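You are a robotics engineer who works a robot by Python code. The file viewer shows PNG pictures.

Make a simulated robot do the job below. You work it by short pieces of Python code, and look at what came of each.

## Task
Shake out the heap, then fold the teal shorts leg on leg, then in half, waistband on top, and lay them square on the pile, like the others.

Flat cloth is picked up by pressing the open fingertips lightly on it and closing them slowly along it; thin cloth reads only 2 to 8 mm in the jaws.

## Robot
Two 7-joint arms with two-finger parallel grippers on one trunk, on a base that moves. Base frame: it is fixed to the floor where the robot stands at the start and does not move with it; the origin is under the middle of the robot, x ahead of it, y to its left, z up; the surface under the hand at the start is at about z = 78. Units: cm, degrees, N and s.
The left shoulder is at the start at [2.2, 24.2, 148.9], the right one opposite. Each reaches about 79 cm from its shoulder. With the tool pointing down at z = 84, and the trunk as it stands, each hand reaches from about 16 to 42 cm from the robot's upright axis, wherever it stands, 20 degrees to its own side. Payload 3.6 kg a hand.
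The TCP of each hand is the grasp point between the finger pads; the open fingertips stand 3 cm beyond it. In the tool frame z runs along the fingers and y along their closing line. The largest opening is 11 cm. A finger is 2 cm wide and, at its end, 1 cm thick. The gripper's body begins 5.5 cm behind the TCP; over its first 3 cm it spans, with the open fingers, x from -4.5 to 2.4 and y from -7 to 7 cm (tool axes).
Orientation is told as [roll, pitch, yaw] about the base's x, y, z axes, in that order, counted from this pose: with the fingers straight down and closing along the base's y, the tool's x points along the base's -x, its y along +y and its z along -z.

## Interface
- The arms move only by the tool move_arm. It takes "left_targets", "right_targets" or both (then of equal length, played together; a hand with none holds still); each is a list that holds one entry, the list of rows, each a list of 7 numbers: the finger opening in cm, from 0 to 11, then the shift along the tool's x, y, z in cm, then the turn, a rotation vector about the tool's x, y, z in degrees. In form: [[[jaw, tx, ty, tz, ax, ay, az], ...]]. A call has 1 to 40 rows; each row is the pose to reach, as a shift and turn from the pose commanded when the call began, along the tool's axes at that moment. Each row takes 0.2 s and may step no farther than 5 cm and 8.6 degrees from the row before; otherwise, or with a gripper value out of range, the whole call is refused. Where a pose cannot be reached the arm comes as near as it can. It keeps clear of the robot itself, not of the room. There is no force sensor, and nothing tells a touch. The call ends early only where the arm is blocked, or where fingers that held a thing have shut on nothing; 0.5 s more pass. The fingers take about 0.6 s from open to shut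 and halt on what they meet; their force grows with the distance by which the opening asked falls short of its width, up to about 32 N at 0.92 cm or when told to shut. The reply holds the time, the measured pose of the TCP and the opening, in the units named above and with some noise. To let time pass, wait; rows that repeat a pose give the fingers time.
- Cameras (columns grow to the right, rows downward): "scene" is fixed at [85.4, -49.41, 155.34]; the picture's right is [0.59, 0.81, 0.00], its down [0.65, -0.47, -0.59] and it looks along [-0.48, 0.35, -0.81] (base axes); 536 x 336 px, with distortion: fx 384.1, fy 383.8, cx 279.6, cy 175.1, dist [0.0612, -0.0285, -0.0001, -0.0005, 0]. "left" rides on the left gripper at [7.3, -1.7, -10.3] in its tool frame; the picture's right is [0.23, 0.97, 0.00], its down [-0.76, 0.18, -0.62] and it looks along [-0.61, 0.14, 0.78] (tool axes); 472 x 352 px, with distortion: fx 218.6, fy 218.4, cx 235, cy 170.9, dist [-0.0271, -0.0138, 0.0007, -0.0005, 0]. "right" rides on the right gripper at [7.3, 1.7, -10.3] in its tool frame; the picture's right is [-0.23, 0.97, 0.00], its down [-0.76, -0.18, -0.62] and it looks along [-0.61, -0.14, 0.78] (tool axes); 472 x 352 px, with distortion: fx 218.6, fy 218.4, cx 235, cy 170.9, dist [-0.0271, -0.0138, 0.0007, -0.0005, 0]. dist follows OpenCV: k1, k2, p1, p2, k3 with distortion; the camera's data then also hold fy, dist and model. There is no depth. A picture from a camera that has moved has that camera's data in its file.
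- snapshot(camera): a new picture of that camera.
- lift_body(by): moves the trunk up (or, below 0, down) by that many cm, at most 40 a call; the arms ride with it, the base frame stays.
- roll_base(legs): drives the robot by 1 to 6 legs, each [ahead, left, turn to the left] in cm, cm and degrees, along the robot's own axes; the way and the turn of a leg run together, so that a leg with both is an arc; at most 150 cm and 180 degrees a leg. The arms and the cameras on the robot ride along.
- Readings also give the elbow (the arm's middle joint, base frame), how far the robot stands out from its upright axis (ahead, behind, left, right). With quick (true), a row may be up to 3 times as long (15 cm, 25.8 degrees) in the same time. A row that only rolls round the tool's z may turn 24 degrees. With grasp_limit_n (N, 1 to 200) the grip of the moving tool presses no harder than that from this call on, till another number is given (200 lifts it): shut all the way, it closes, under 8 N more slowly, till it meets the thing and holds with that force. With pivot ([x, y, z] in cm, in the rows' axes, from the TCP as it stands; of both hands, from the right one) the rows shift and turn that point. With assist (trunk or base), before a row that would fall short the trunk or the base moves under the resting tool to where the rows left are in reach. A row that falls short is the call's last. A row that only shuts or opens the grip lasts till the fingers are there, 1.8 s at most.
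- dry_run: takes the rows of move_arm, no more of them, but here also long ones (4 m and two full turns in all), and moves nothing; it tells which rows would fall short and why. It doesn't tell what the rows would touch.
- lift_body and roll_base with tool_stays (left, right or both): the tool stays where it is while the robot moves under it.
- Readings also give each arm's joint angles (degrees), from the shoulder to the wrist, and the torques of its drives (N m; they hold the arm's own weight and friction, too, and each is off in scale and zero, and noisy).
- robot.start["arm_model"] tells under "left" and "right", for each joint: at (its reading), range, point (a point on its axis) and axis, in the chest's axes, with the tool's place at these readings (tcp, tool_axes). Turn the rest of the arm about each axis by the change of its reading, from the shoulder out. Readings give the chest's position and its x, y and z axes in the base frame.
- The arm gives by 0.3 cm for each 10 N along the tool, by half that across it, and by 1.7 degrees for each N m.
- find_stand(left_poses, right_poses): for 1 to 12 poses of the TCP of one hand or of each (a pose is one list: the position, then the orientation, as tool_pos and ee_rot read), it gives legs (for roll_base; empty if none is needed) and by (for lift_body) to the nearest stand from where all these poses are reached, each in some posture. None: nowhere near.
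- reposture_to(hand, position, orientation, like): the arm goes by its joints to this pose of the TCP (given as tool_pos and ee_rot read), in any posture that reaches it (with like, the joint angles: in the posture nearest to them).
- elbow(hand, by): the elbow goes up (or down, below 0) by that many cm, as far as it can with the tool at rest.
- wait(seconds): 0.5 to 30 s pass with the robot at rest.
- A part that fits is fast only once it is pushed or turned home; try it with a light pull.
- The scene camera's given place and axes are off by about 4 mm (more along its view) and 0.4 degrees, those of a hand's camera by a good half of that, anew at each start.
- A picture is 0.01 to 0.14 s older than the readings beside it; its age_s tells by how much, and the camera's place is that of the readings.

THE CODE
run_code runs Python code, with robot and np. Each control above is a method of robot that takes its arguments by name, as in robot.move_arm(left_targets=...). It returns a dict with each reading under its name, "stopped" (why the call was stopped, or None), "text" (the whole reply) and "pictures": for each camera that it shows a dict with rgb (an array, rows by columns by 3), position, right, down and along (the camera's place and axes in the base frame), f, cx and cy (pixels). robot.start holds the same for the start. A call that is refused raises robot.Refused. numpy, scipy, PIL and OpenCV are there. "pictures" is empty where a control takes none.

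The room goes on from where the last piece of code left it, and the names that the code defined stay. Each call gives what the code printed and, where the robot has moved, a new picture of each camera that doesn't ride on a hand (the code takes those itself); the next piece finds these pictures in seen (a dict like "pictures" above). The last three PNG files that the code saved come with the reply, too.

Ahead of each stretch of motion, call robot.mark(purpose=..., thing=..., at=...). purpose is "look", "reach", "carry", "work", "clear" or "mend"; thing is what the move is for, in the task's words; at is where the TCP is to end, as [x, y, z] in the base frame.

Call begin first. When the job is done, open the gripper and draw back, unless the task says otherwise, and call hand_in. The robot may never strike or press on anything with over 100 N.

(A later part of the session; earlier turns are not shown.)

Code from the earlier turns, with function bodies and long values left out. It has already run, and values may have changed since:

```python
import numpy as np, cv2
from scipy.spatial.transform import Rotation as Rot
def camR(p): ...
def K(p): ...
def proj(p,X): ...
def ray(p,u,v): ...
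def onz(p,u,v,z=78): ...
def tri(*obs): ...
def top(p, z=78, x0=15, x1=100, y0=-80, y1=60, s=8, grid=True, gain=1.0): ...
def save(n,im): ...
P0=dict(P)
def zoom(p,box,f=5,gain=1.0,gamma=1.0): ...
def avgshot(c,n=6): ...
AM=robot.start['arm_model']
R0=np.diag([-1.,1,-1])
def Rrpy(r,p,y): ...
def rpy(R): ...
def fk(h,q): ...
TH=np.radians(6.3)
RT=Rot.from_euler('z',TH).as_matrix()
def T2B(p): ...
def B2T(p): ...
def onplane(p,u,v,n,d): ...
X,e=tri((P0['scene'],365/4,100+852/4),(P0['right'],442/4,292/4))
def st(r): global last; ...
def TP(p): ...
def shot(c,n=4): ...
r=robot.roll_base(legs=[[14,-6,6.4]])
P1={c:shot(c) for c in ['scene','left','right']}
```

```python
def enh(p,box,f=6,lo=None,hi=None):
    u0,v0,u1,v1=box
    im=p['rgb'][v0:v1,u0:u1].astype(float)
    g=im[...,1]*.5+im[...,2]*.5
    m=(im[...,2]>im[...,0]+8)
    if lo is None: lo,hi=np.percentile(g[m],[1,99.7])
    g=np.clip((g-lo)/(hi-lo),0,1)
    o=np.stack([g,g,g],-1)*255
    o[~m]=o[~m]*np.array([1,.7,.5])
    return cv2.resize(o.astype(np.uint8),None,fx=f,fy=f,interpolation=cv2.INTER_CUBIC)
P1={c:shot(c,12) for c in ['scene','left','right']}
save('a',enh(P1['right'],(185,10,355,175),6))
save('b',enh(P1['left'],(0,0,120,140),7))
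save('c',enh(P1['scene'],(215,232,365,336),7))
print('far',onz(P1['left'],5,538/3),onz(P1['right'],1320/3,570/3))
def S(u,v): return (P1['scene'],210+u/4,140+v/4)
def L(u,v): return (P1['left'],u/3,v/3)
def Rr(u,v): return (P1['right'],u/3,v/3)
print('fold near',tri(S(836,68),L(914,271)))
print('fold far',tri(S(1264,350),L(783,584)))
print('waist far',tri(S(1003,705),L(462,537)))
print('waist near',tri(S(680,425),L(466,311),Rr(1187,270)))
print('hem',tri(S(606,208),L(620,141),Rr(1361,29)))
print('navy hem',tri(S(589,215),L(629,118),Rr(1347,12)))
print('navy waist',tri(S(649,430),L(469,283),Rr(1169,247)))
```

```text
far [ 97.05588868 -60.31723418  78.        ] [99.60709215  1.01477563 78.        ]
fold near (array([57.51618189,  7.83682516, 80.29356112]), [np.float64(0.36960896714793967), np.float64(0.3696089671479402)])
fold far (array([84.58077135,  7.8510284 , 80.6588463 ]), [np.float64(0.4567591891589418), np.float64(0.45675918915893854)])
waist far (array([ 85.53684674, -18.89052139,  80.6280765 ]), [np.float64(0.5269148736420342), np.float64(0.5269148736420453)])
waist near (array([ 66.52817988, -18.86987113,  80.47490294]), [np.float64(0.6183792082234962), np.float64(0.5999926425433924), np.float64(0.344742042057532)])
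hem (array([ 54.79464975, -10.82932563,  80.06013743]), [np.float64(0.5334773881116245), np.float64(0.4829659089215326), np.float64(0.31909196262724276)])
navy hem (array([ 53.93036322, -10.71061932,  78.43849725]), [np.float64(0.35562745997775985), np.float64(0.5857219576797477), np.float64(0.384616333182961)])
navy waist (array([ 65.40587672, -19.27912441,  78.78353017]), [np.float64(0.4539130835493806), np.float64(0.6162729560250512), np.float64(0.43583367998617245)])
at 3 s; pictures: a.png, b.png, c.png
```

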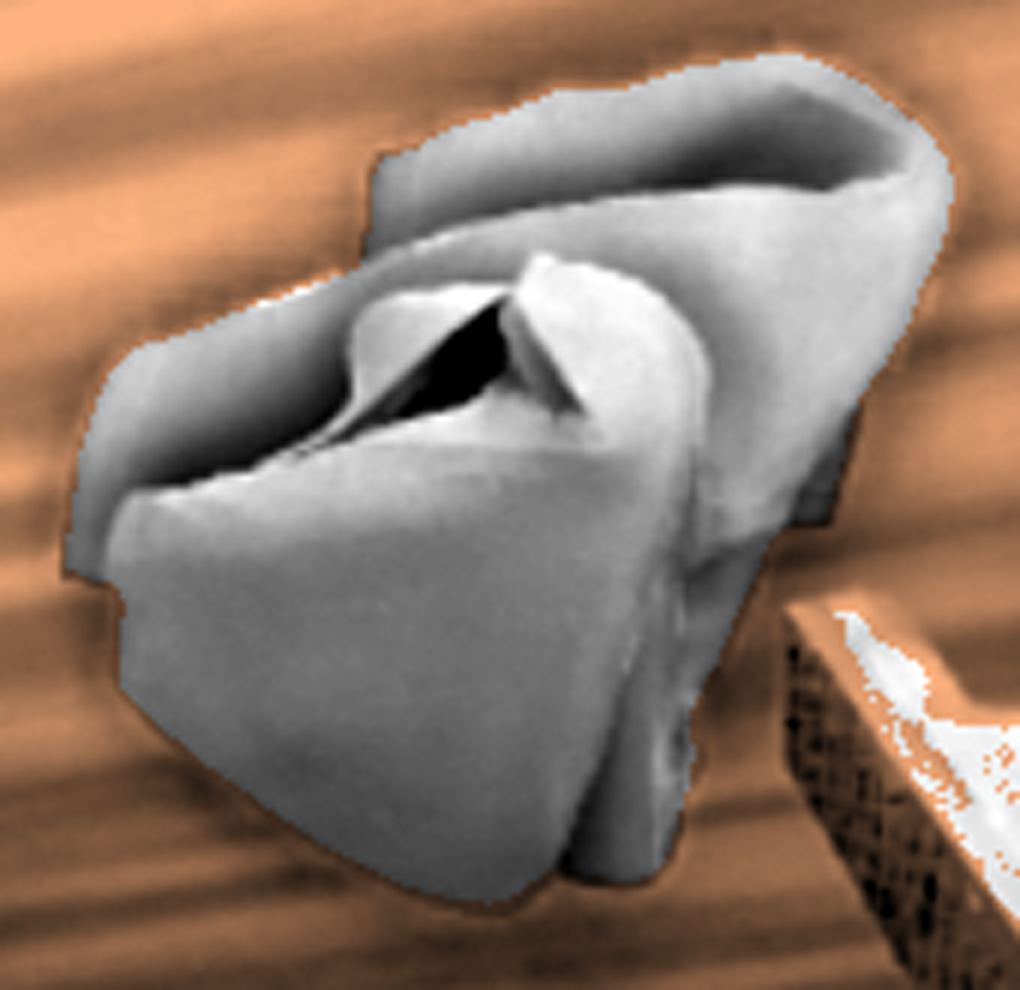

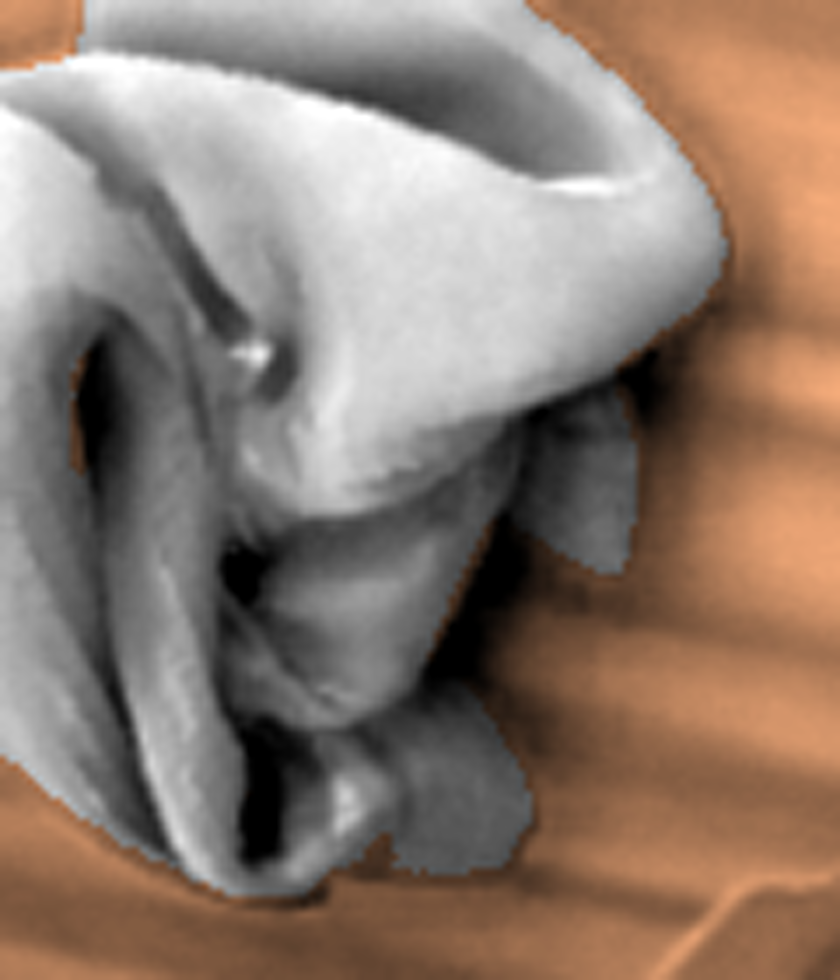

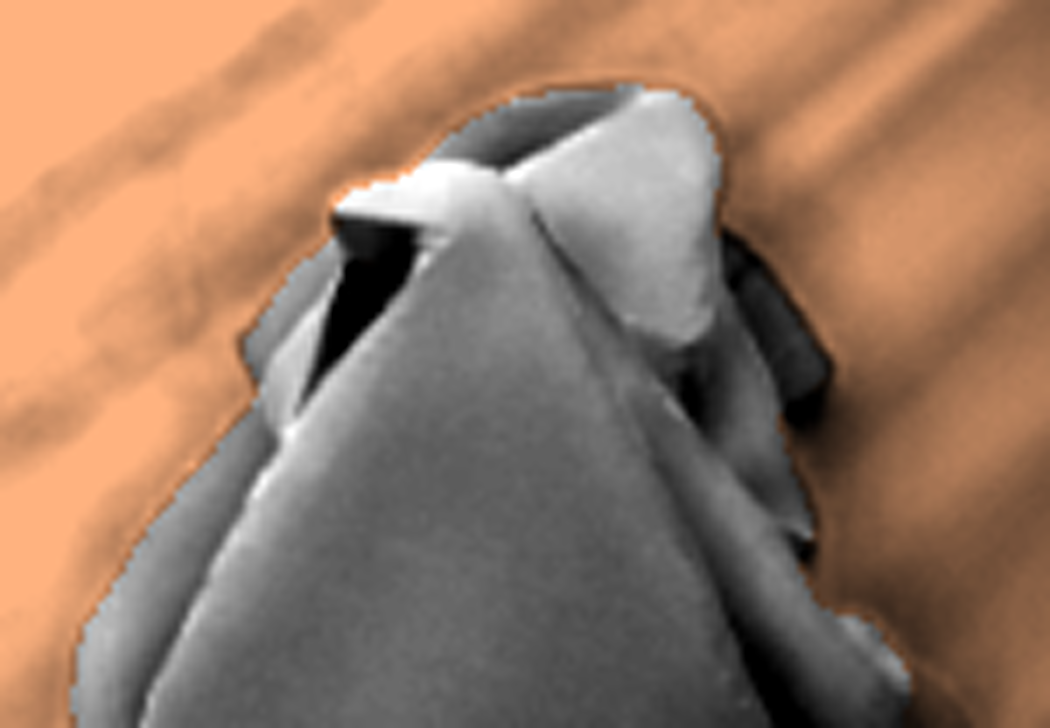

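```python
def Ra(u,v): return (P1['right'],185+(u+.5)/6-.5,10+(v+.5)/6-.5)
def Sc(u,v): return (P1['scene'],215+(u+.5)/7-.5,232+(v+.5)/7-.5)
def Lb(u,v): return (P1['left'],(u+.5)/7-.5,(v+.5)/7-.5)
R0p=TP(P0['right']);L0p=TP(P0['left'])
def R0b(u,v): return (R0p,210+(u+.5)/7-.5,100+(v+.5)/7-.5)
def L0c(u,v): return (L0p,(u+.5)/4-.5,85+(v+.5)/4-.5)
def pt(n,*o):
    X,e=tri(*o);print(n,np.round(X,1),np.round(e,2));return X
pt('peak',Ra(540,257),Sc(335,208),L0c(85,137),R0b(520,405))
pt('flap',Ra(585,412),Sc(450,228),R0b(590,575))
pt('slit end',Ra(310,455),Sc(297,420),R0b(245,518))
pt('lower lip',Ra(360,315),R0b(372,383))
pt('right top',Ra(130,497),R0b(160,510))
pt('far end',Ra(500,905),Lb(130,850))
pt('corner near',Ra(380,160),Sc(240,345),R0b(368,238),L0c(130,50))
pt('corner right',Ra(65,570),R0b(103,555))
pt('corner left',Ra(830,522),Sc(832,372),Lb(625,570))
pt('bump',Ra(700,570),Sc(680,345),Lb(300,520))
for uv in [(250,18),(205,0),(290,0),(238,45),(267,45),(224,75),(283,75),(226,120),(297,120),(305,160)]:
    p=P1['scene'];d=ray(p,*uv);ax=np.array([13.8,-6.7]);t=(ax-p['position'][:2])@d[:2]/(d[:2]@d[:2]);X=p['position']+t*d
    print(uv,np.round(np.linalg.norm(X[:2]-ax),1),np.round(X[2],1))
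save('a',enh(P0['left'],(0,90,120,190),8))
```

```text
peak [ 54.3 -40.8  86.1] [0.5  0.51 1.22 0.45]
flap [ 58.  -40.1  89.6] [0.62 0.72 0.36]
slit end [ 57.7 -47.1  85.7] [0.45 2.24 2.55]
lower lip [ 56.2 -45.   81.3] [0.03 0.03]
right top [ 60.  -53.2  79.6] [0.14 0.14]
far end [ 73.8 -44.1  84.2] [0.6 0.6]
corner near [ 52.8 -43.8  78.4] [0.18 0.64 0.22 0.72]
corner right [ 62.2 -56.2  78.4] [0.11 0.11]
corner left [ 65.4 -31.7  79.2] [0.41 0.48 0.65]
bump [ 63.4 -36.4  84.6] [0.89 0.68 0.6 ]
(250, 18) 1.2 104.2
(205, 0) 10.8 109.6
(290, 0) 8.1 108.6
(238, 45) 4.6 97.3
(267, 45) 2.6 96.8
(224, 75) 9.1 88.9
(283, 75) 6.7 87.7
(226, 120) 10.4 72.6
(297, 120) 11.0 71.3
(305, 160) 14.5 52.9
at 3 s; pictures: a.png
```

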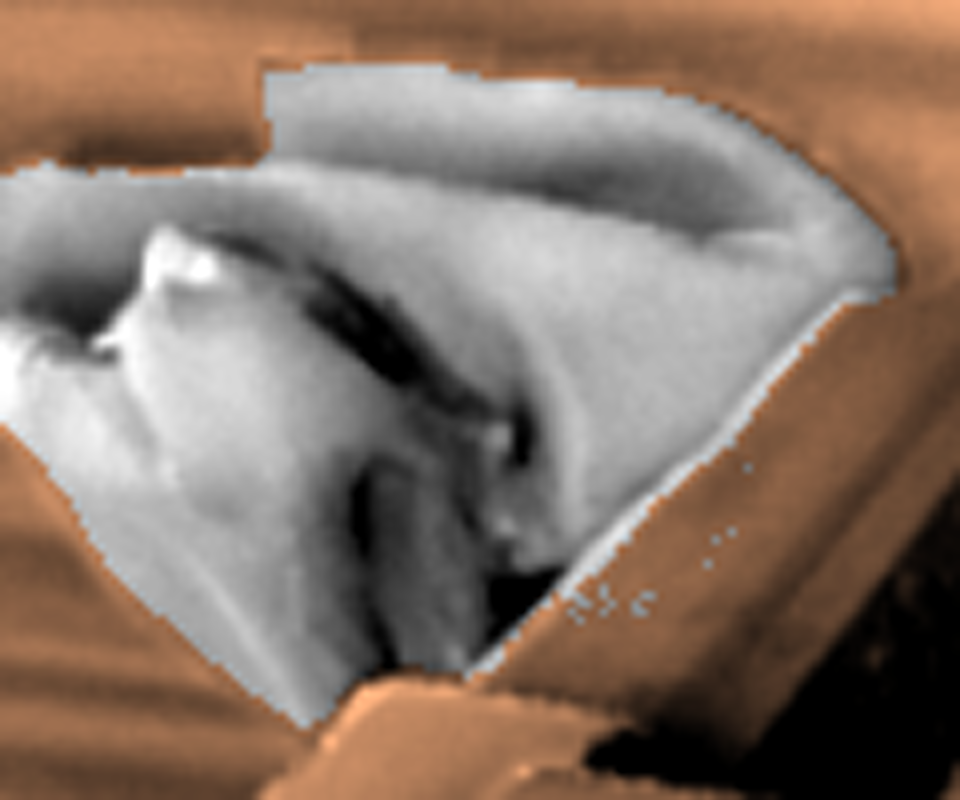

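```python
from scipy.spatial.transform import Slerp
from scipy.interpolate import PchipInterpolator
print(robot.snapshot(camera='left').keys())
def pose(h,r=None):
    r=r or last
    return B2T(r[h+'_tool_pos']),RT.T@Rrpy(*r[h+'_ee_rot'])
def chest(r=None):
    r=r or last
    return B2T(r['chest position']),RT.T@np.array(r['chest axes']).T
def Rzy(z,y):
    z=np.array(z,float);z/=np.linalg.norm(z);y=np.array(y,float);y-=z*(y@z);y/=np.linalg.norm(y)
    return np.stack([np.cross(y,z),y,z],1)
def path(start,wps,v=3.5,w=7.0,n=None,ease=True):
    # start=(p,R,jaw); wps=list of (p,R,jaw); returns samples along a smooth curve
    W=[start]+list(wps)
    ps=np.array([x[0] for x in W],float);Rs=Rot.from_matrix([x[1] for x in W]);js=np.array([x[2] for x in W],float)
    d=np.maximum(np.maximum(np.linalg.norm(np.diff(ps,axis=0),axis=1)/v,np.degrees((Rs[:-1].inv()*Rs[1:]).magnitude())/w),0.3)
    t=np.r_[0,np.cumsum(d)]
    f=PchipInterpolator(t,ps) if len(W)>2 else (lambda s:np.array([np.interp(s,t,ps[:,k]) for k in range(3)]).T)
    if n is None: n=int(np.ceil(t[-1]*1.12))+(1 if ease else 0)
    u=np.linspace(0,1,n+1)
    if ease and n>3:
        vel=np.ones(n);vel[0]=vel[-1]=.5
        if n>7: vel[0]=vel[-1]=.4;vel[1]=vel[-2]=.8
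        u=np.r_[0,np.cumsum(vel)]/vel.sum()
    s=np.clip(u[1:]*t[-1],0,t[-1])
    return list(zip(f(s),Slerp(t,Rs)(s).as_matrix(),np.interp(s,t,js)))
JAW={'left':11.,'right':11.}
def cur(h): 
    p,R=pose(h);return (p,R,JAW[h])
def rows(h,S,ref=None):
    p0,Rr0=ref or pose(h)
    return [[float(np.clip(j,0,11))]+list(map(float,Rr0.T@(np.asarray(p)-p0)))+list(map(float,Rot.from_matrix(Rr0.T@R).as_rotvec(degrees=True))) for p,R,j in S]
def both(wl,wr,**k):
    a=path(cur('left'),wl,**k);b=path(cur('right'),wr,**k);n=max(len(a),len(b))
    return path(cur('left'),wl,n=n,**k),path(cur('right'),wr,n=n,**k)
def go(L=None,R=None,dry=False,**k):
    a={}
    if L is not None: a['left_targets']=[rows('left',L)]
    if R is not None: a['right_targets']=[rows('right',R)]
    if dry:
        r=robot.dry_run(**a);print(r['text']);return r
    r=robot.move_arm(**a,**k)
    if L is not None: JAW['left']=L[-1][2]
    if R is not None: JAW['right']=R[-1][2]
    st(r);return r
def ik(h,q,p,R,ch=None,it=30):
    c,C=ch or chest();pt_=C.T@(np.asarray(p)-c);Rt=C.T@R;q=np.array(q,float);rg=np.array(AM[h]['range'])
    for i in range(it):
        x,Rx,pts,ax=fk(h,q)
        e=np.r_[pt_-x,20*Rot.from_matrix(Rt@Rx.T).as_rotvec()]
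        if np.linalg.norm(e)<.02: break
        J=np.vstack([np.cross(ax,x-pts).T,20*ax.T])
        dq=J.T@np.linalg.solve(J@J.T+1.0*np.eye(6),e)
        dq*=min(1,.3/np.abs(dq).max())
        q=np.clip(q+np.degrees(dq),rg[:,0],rg[:,1])
    return q,np.linalg.norm(e),c+C@pts[3]
def sim(h,S,q=None,ch=None,every=3):
    q=last[h+'_joint angles'] if q is None else q
    for i,(p,R,j) in enumerate(S):
        q,e,el=ik(h,q,p,R,ch)
        if i%every==0 or i==len(S)-1 or e>.1: print(h,i,np.round(p,0),'q',np.round(q),'err',round(e,1),'elbow',np.round(el))
    return q
def mark(purpose,thing,p): robot.mark(purpose=purpose,thing=thing,at=[round(float(x),1) for x in T2B(p)])
Rg=Rrpy(0,-40,0);zg=Rg[:,2]
pg=np.array([55.8,-39.8,87.3])
S=path(cur('right'),[(pg-9*zg,Rg,7.5)])
S2=path(S[-1],[(pg,Rg,7.5)])
S3=path(S2[-1],[((58,-36,110),Rrpy(0,-50,0),0),((62,-28,148),Rrpy(0,-80,0),0)])
sim('right',S+S2+S3);go(R=S+S2+S3,dry=True)
```

```text
dict_keys(['stopped', 'text', 'taken', 'pictures'])
right 0 [ 55. -46. 109.] q [ 38.  60. -58.  92.  89. -88.  54.] err 0.0 elbow [ 28. -57. 136.]
right 3 [ 53. -43. 102.] q [ 22.  60. -57.  99.  54. -60.  62.] err 0.0 elbow [ 24. -57. 133.]
right 6 [ 50. -40.  95.] q [  4.  50. -51.  92.   7. -40.  79.] err 0.0 elbow [ 20. -53. 127.]
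right 9 [ 53. -40.  91.] q [  7.  41. -51.  76.  -3. -30.  79.] err 0.0 elbow [ 21. -50. 124.]
right 12 [ 56. -40.  89.] q [ 13.  35. -53.  63.  -5. -24.  77.] err 0.0 elbow [ 24. -47. 123.]
right 15 [ 57. -38.  97.] q [ 10.  45. -50.  88.   3. -40.  79.] err 0.0 elbow [ 22. -51. 126.]
right 18 [ 58. -37. 107.] q [ 11.  51. -47. 107.  12. -54.  81.] err 0.0 elbow [ 22. -54. 128.]
right 21 [ 59. -35. 116.] q [ 13.  55. -42. 121.  17. -66.  83.] err 0.0 elbow [ 23. -55. 130.]
right 24 [ 60. -33. 126.] q [ 18.  54. -38. 131.  23. -77.  84.] err 0.0 elbow [ 24. -55. 131.]
right 27 [ 61. -31. 135.] q [ 28.  50. -35. 137.  31. -90.  84.] err 0.0 elbow [ 28. -54. 131.]
right 30 [ 62. -29. 144.] q [  40.   43.  -33.  138.   39. -102.   83.] err 0.0 elbow [ 34. -51. 132.]
right 32 [ 62. -28. 148.] q [  46.   39.  -33.  137.   41. -106.   82.] err 0.0 elbow [ 36. -49. 133.]
every row is in reach
at 3 s; pictures: scene
```

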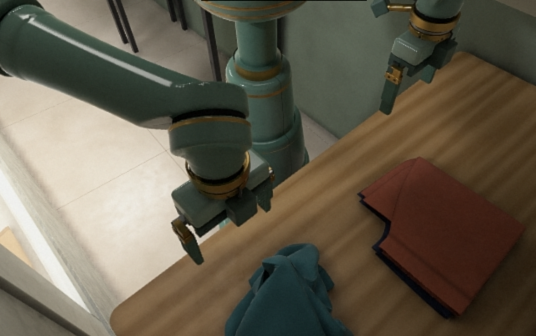

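```python
mark('reach','top corner of the teal shorts',S[-1][0])
go(R=S)
P2={c:shot(c,6) for c in ['right','scene']}
save('a',zoom(P2['right'],(60,0,412,260),4,1.4))
save('b',enh(P2['right'],(100,0,400,240),4))
```

```text
stopped None t 5.6
left T [ 54.7  -6.1 110.3] rpyT [-0.2  0.4 -0.1] open 11.0 q [29.6, -6.9, -38.3, 81.1, 66.7, -138.5, 93.9] elbT [ 33.1  12.  123.2]
right T [ 50.  -39.8  94.2] rpyT [ -0.  -39.9  -0.2] open 7.43 q [0.2, 47.2, -47.2, 90.7, -0.2, -38.0, 81.0] elbT [ 18.3 -52.3 126.1]
baseT [13.7 -6.6] -0.1 chest [14.85, -5.13, 148.91] out [46.0, 31.0, 30.0, 53.0]
at 6 s; pictures: scene, a.png, b.png
```

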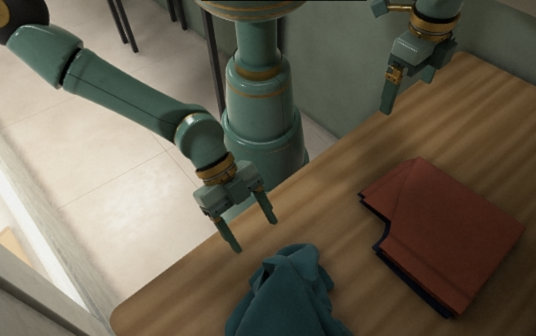

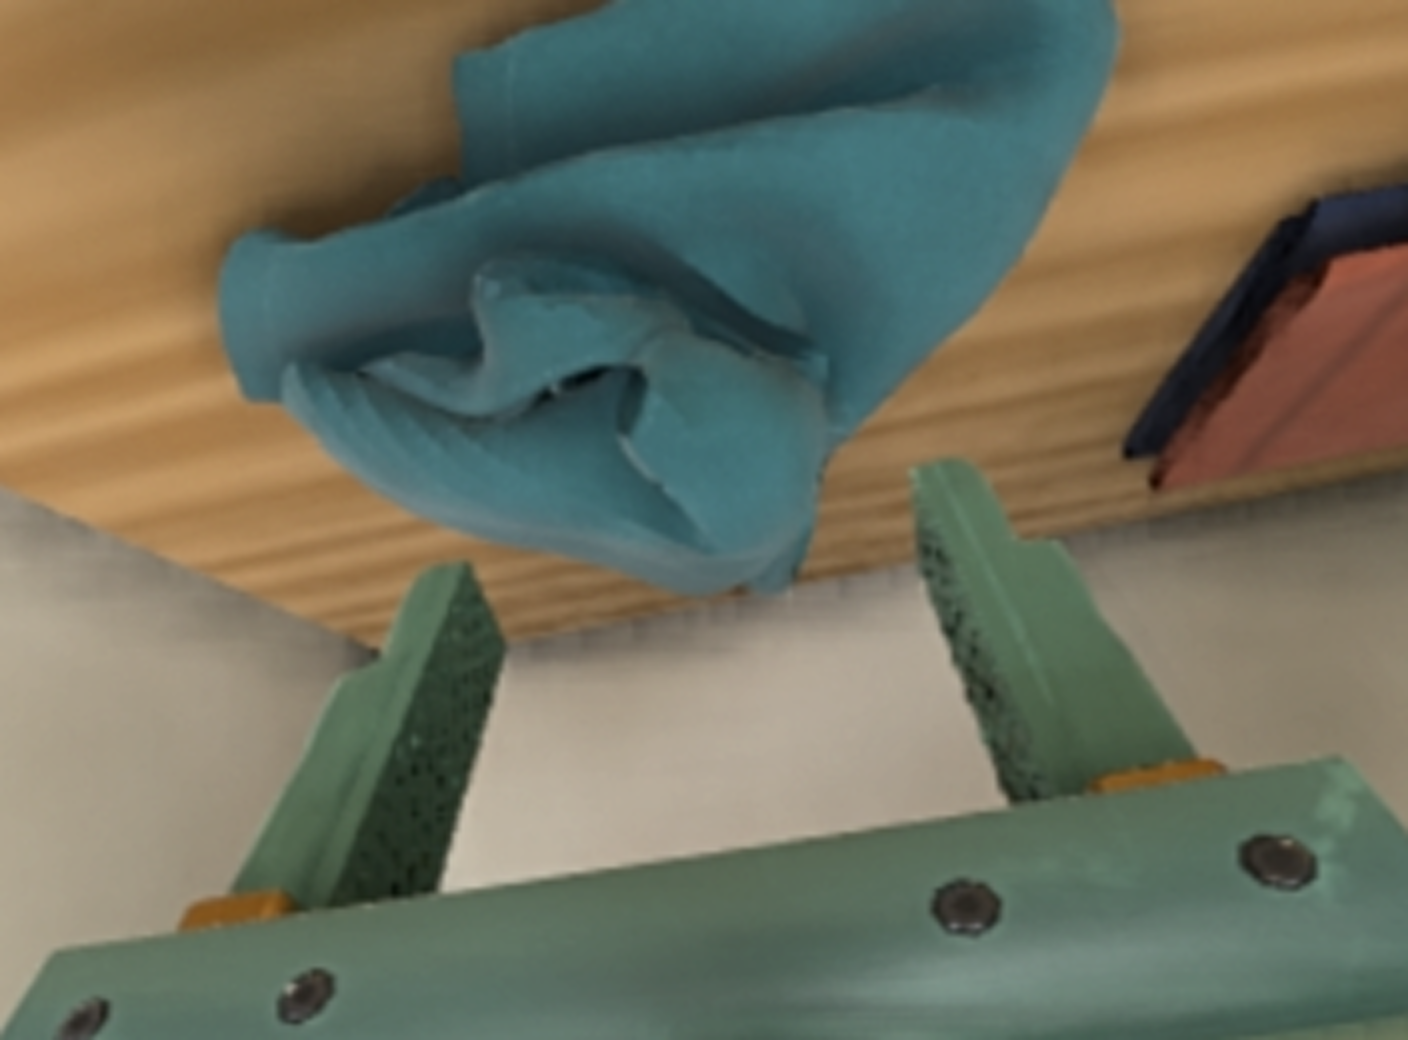

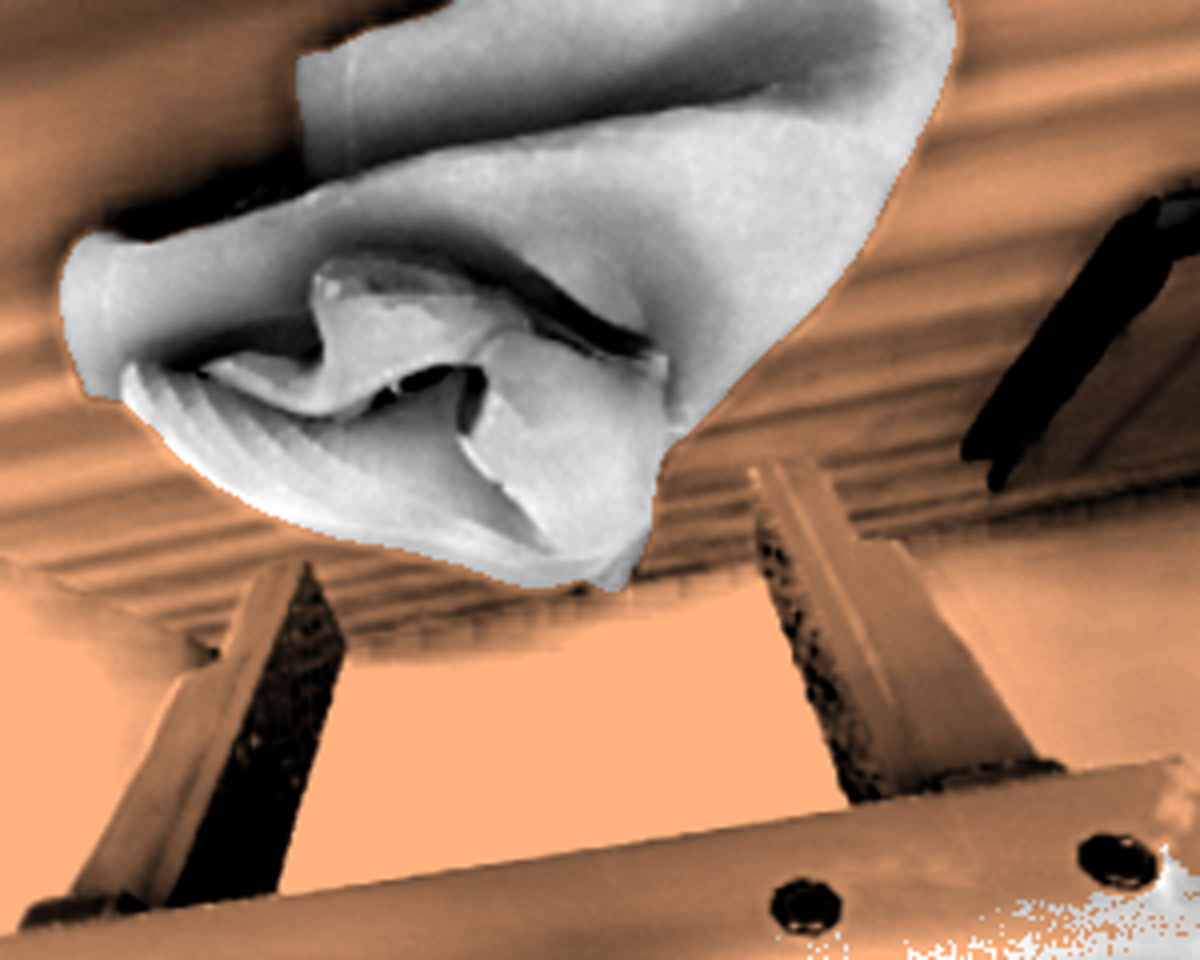

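```python
P2['right']=shot('right',24)
def sharp(p,box,f=8,amt=2.0,sig=3):
    u0,v0,u1,v1=box
    im=p['rgb'][v0:v1,u0:u1].astype(np.float32)
    g=im[...,1]*.5+im[...,2]*.5
    g=cv2.resize(g,None,fx=f,fy=f,interpolation=cv2.INTER_LANCZOS4)
    b=cv2.GaussianBlur(g,(0,0),sig*f)
    o=128+(g-b)*amt*4+(b-np.median(b))*1.5
    return np.clip(o,0,255).astype(np.uint8)
save('a',sharp(P2['right'],(120,50,280,155),8))
save('b',sharp(P1['right'],(195,40,315,170),8))
save('c',sharp(P1['left'],(0,0,110,135),8))
```

```text
at 6 s; pictures: a.png, b.png, c.png
```

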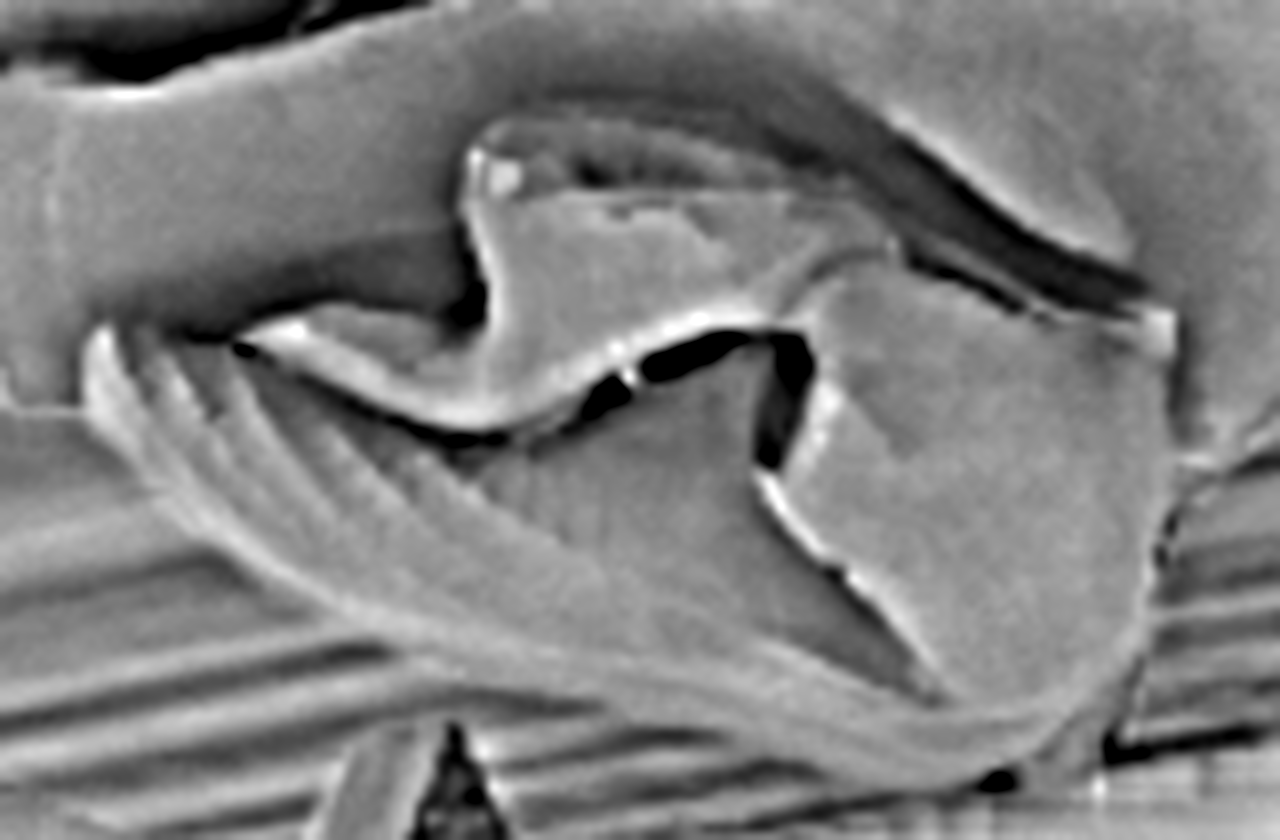

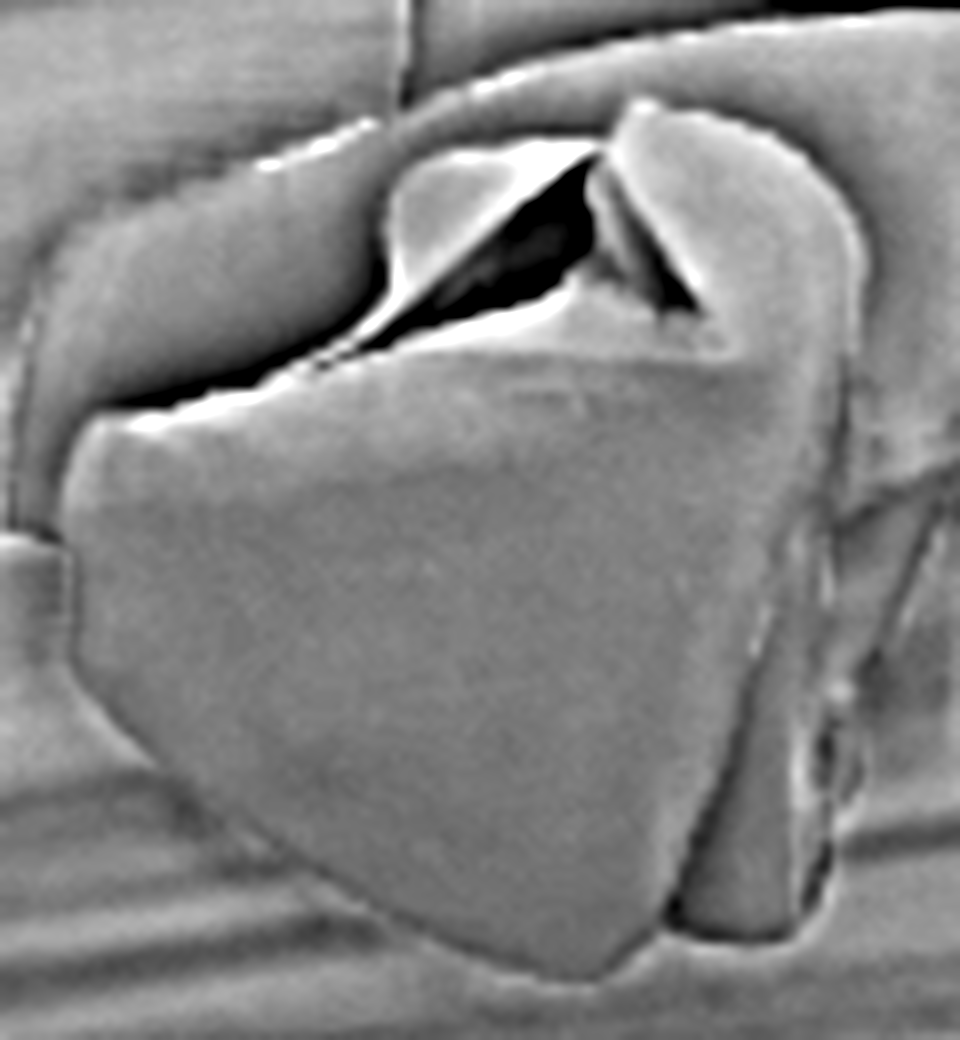

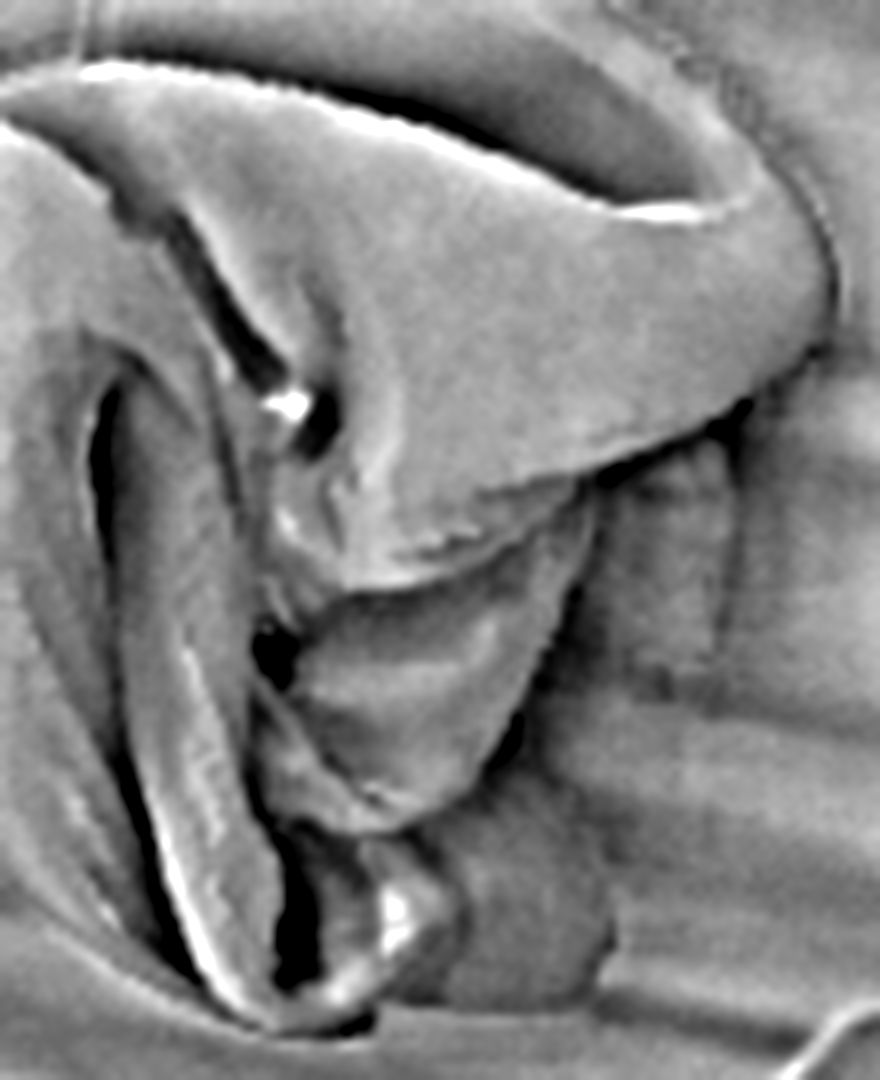

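```python
def A2(u,v): return (P2['right'],120+(u+.5)/8-.5,50+(v+.5)/8-.5)
def B1(u,v): return (P1['right'],195+(u+.5)/8-.5,40+(v+.5)/8-.5)
def C1(u,v): return (P1['left'],(u+.5)/8-.5,(v+.5)/8-.5)
pt('peak',A2(765,478),B1(640,105),Sc(335,208),L0c(85,137))
pt('peak',A2(765,478),B1(640,105))
pt('flap end',A2(940,695),B1(720,335),Sc(450,228))
pt('right',A2(100,330),B1(105,420))
pt('lip',A2(480,150),B1(420,165))
pt('lip2',A2(480,425),B1(400,295))
pt('inner',A2(790,320),B1(600,150))
pt('spot',A2(1160,335),C1(288,405))
```

```text
peak [ 54.3 -41.   87. ] [1.24 0.36 0.7  1.62]
peak [ 54.3 -41.2  88.3] [0.29 0.29]
flap end [ 58.1 -40.1  89.6] [0.42 0.23 0.6 ]
right [ 59.8 -52.7  80.1] [0.11 0.11]
lip [ 55.7 -44.7  82.2] [0.1 0.1]
lip2 [ 57.3 -45.6  85. ] [0.17 0.17]
inner [ 55.6 -41.3  85.6] [0.1 0.1]
spot [ 59.4 -36.8  84.4] [0.23 0.23]
at 6 s; pictures: none, as the robot has not moved
```

```python
pg=np.array([55.9,-40.2,87.8])
S=path(cur('right'),[(pg,Rg,7.0)],v=3)
S+=[(pg,Rg,j) for j in (5,3,1.3,0,0)]
mark('reach','top of the heap of teal shorts',pg)
go(R=S)
p=shot('right');save('a',zoom(p,(60,0,412,260),3,1.4))
```

```text
stopped None t 18.1
left T [ 54.7  -6.1 110.3] rpyT [-0.2  0.4 -0.1] open 11.0 q [29.6, -6.9, -38.3, 81.1, 66.7, -138.5, 93.9] elbT [ 33.1  12.  123.2]
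right T [ 56.  -40.2  87.8] rpyT [  0.  -40.1   0.4] open 0.83 q [13.1, 33.9, -51.4, 60.4, -4.1, -21.0, 72.9] elbT [ 24.1 -46.3 122.8]
baseT [13.7 -6.6] -0.1 chest [14.87, -5.14, 148.91] out [46.0, 31.0, 30.0, 47.0]
at 18 s; pictures: scene, a.png
```

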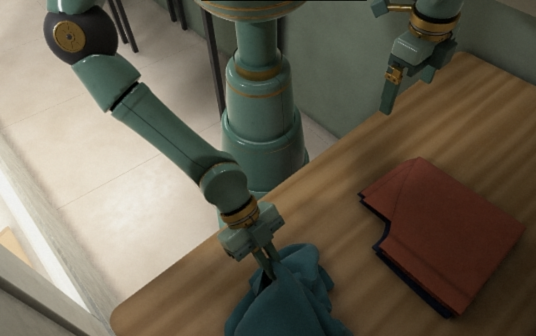

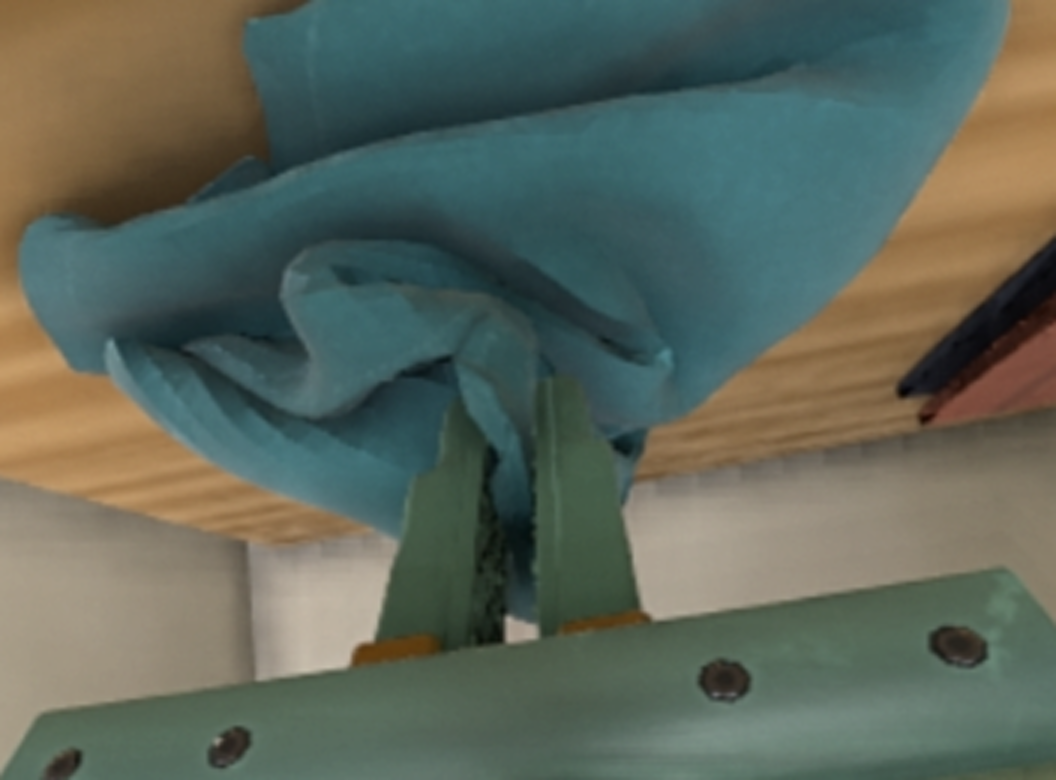

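```python
S=path(cur('right'),[((58,-39,110),Rrpy(0,-50,0),0),((60,-34,143),Rrpy(0,-75,0),0)],v=3.8)
mark('work','shake out the heap: lift the teal shorts',S[-1][0])
go(R=S)
P3={c:shot(c,6) for c in ['scene','left','right']}
save('a',zoom(P3['scene'],(100,0,420,336),3,1.7))
save('b',zoom(P3['left'],(0,0,472,352),2,1.3))
save('c',zoom(P3['right'],(0,0,472,352),2,1.3))
```

```text
stopped None t 22.2
left T [ 54.8  -6.1 110.3] rpyT [-0.2  0.5 -0.1] open 11.0 q [29.6, -7.0, -38.2, 81.2, 66.7, -138.7, 94.0] elbT [ 33.1  11.9 123.1]
right T [ 60.1 -34.1 143. ] rpyT [ -0.6 -74.6   0.6] open 0.49 q [35.7, 59.0, -29.5, 140.9, 42.6, -90.9, 85.1] elbT [ 28.5 -56.8 136.2]
baseT [13.7 -6.6] -0.1 chest [14.89, -5.14, 148.87] out [49.0, 31.0, 30.0, 58.0]
at 25 s; pictures: scene, a.png, b.png, c.png
```

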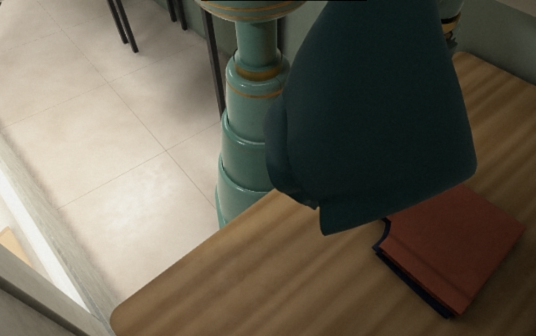

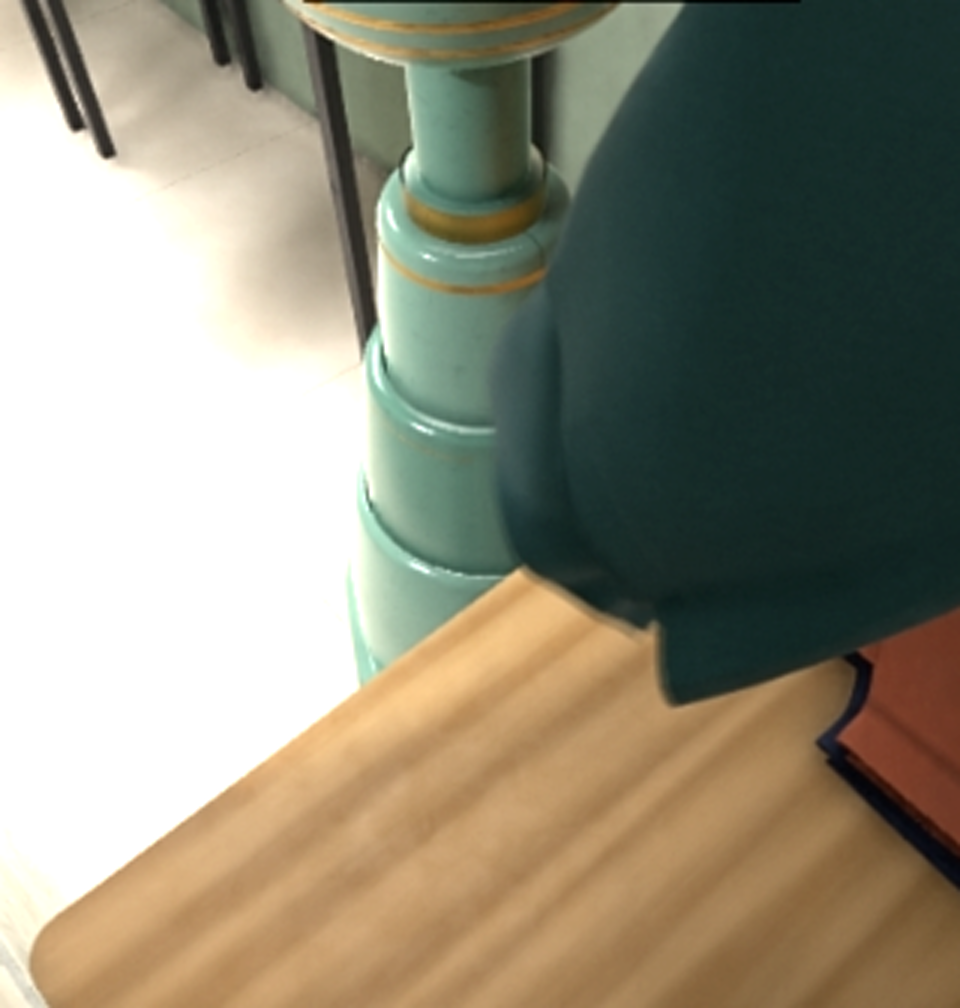

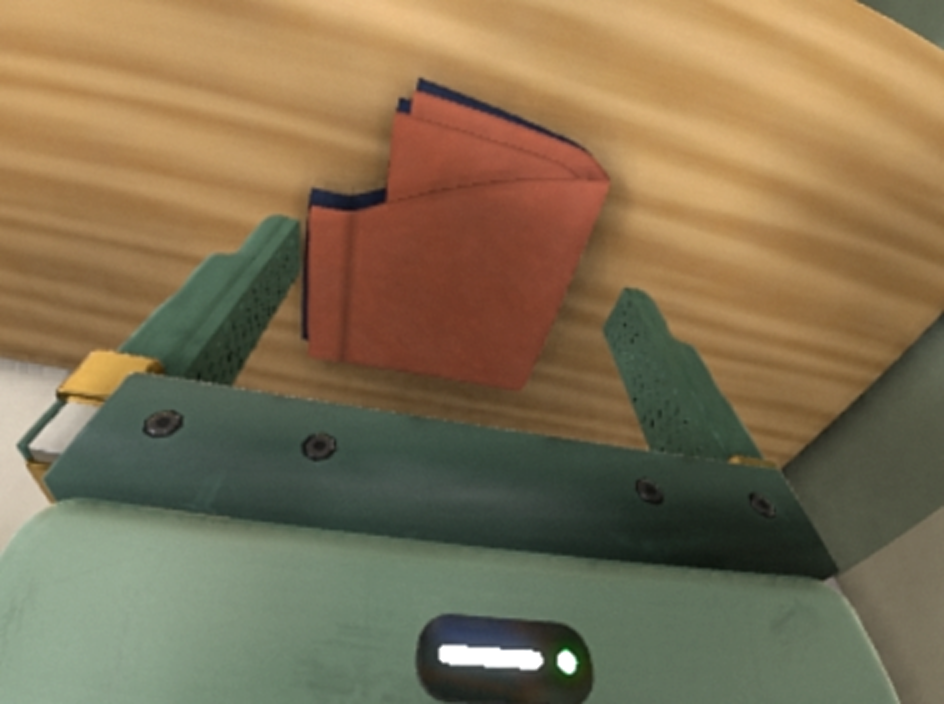

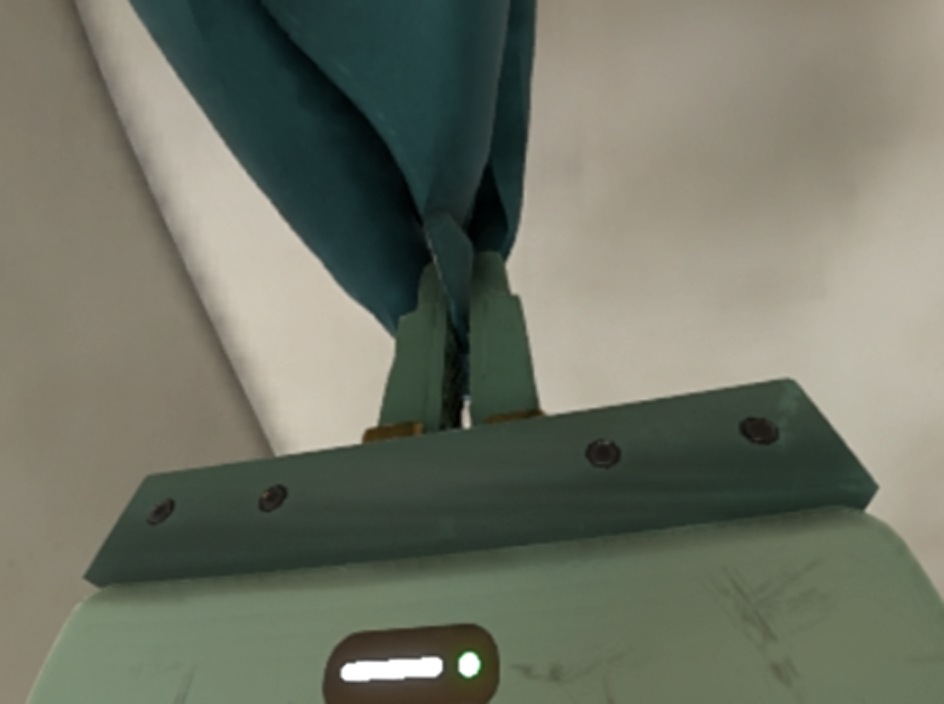

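```python
P3['scene']=shot('scene',24)
save('a',zoom(P3['scene'],(250,0,500,260),4,4.0))
save('b',sharp(P3['scene'],(250,0,500,260),4,amt=6,sig=5))
for uv in [(325,235),(477,170),(318,207),(272,185)]:
    print(uv,[np.round(onz(P3['scene'],*uv,z),1) for z in (100,110,120)])
```

```text
(325, 235) [array([ 63. , -33.7, 100. ]), array([ 66. , -38.2, 110. ]), array([ 68.9, -42.7, 120. ])]
(477, 170) [array([ 72.1,  -4.2, 100. ]), array([ 73.4, -14. , 110. ]), array([ 74.7, -23.8, 120. ])]
(318, 207) [array([ 58.5, -30.8, 100. ]), array([ 62.3, -35.8, 110. ]), array([ 66.1, -40.8, 120. ])]
(272, 185) [array([ 50. , -33.5, 100. ]), array([ 55.3, -38. , 110. ]), array([ 60.6, -42.6, 120. ])]
at 25 s; pictures: a.png, b.png
```

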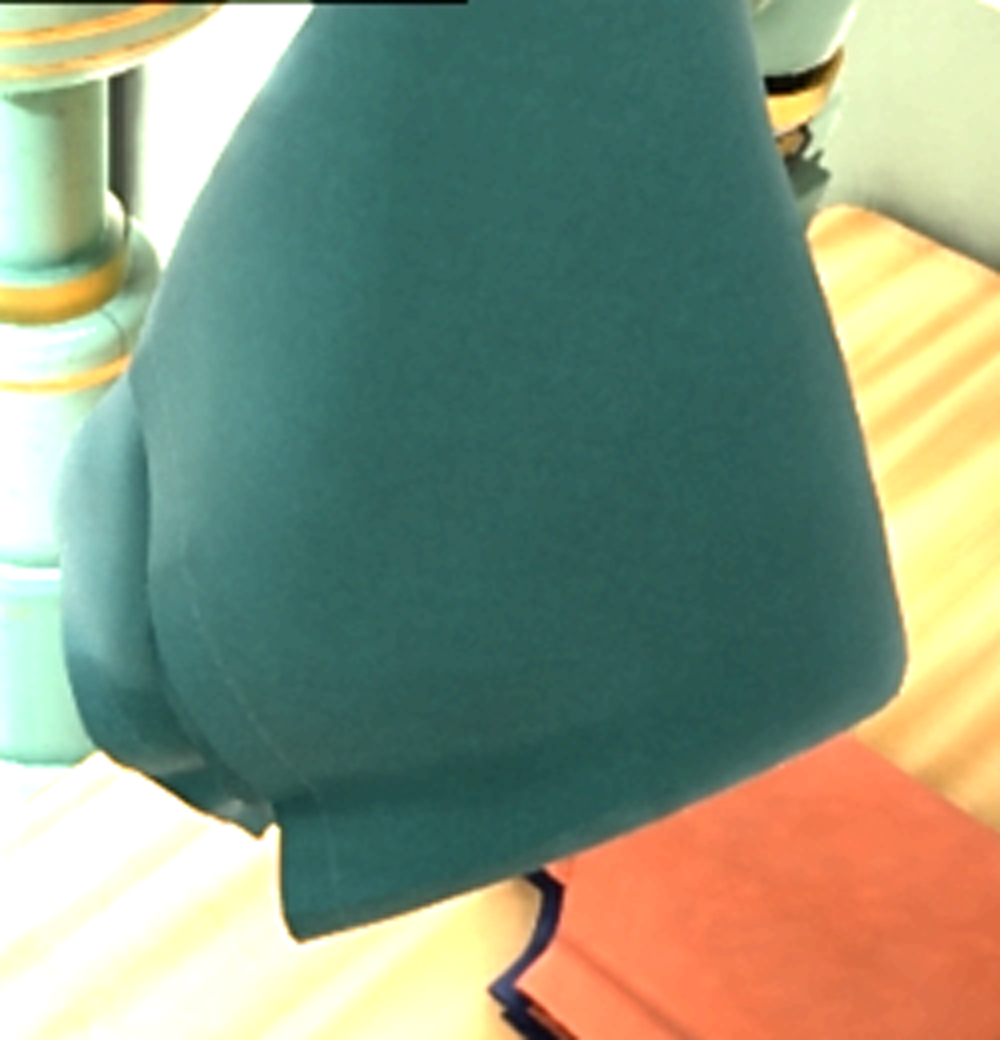

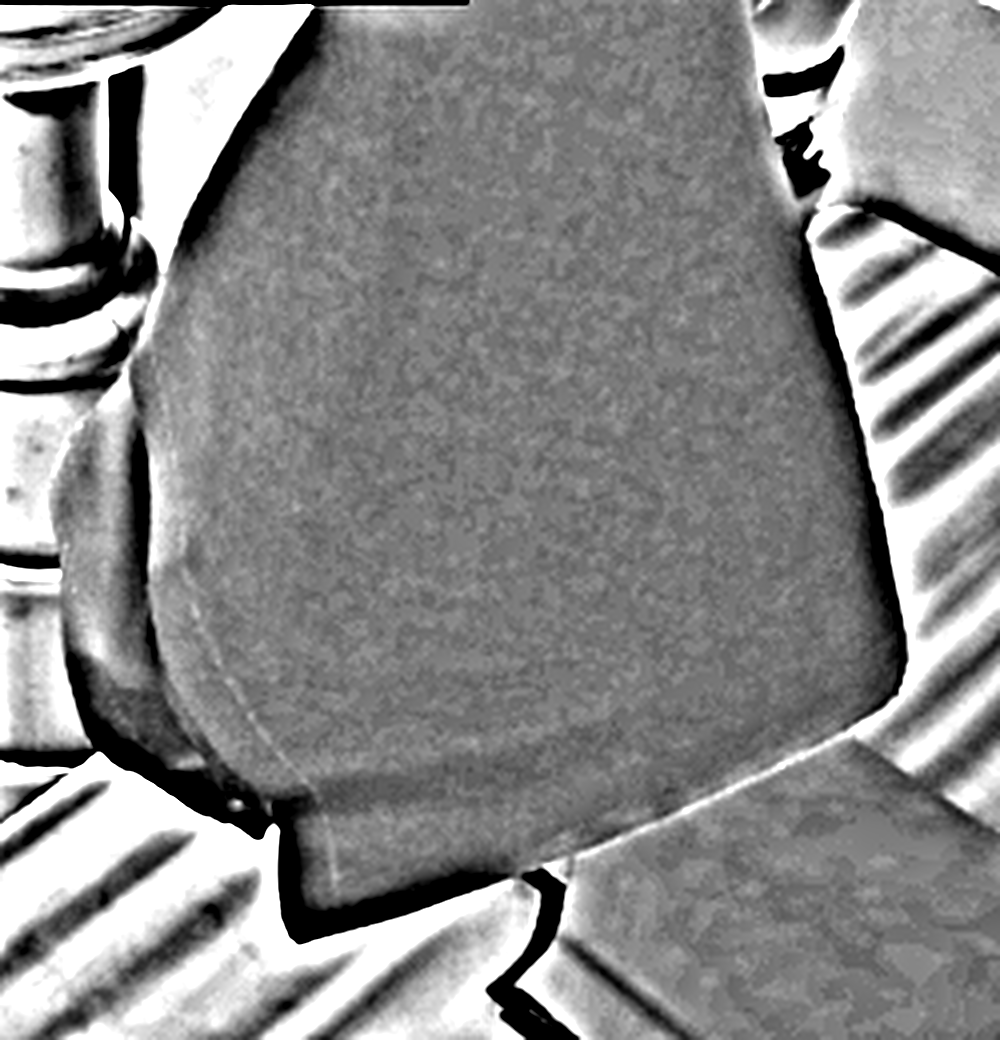

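```python
Rl=Rrpy(0,-68,-58)
S=path(cur('left'),[((46,-2,118),Rl,7)])
sim('left',S);go(L=S,dry=True)
```

```text
left 0 [ 55.  -6. 111.] q [  29.   -6.  -39.   84.   66. -137.   92.] err 0.0 elbow [ 33.  13. 123.]
left 3 [ 53.  -5. 112.] q [  23.    5.  -44.  103.   59. -122.   78.] err 0.0 elbow [ 30.  18. 121.]
left 6 [ 51.  -4. 114.] q [  17.   17.  -47.  117.   49. -100.   62.] err 0.0 elbow [ 27.  24. 120.]
left 9 [ 49.  -3. 116.] q [ 12.  28. -49. 126.  40. -73.  43.] err 0.0 elbow [ 24.  30. 121.]
left 12 [ 47.  -2. 117.] q [  9.  40. -50. 128.  35. -43.  23.] err 0.0 elbow [ 22.  36. 124.]
left 14 [ 46.  -2. 118.] q [  9.  44. -53. 128.  34. -31.  15.] err 0.0 elbow [ 21.  38. 125.]
every row is in reach
at 25 s; pictures: scene
```

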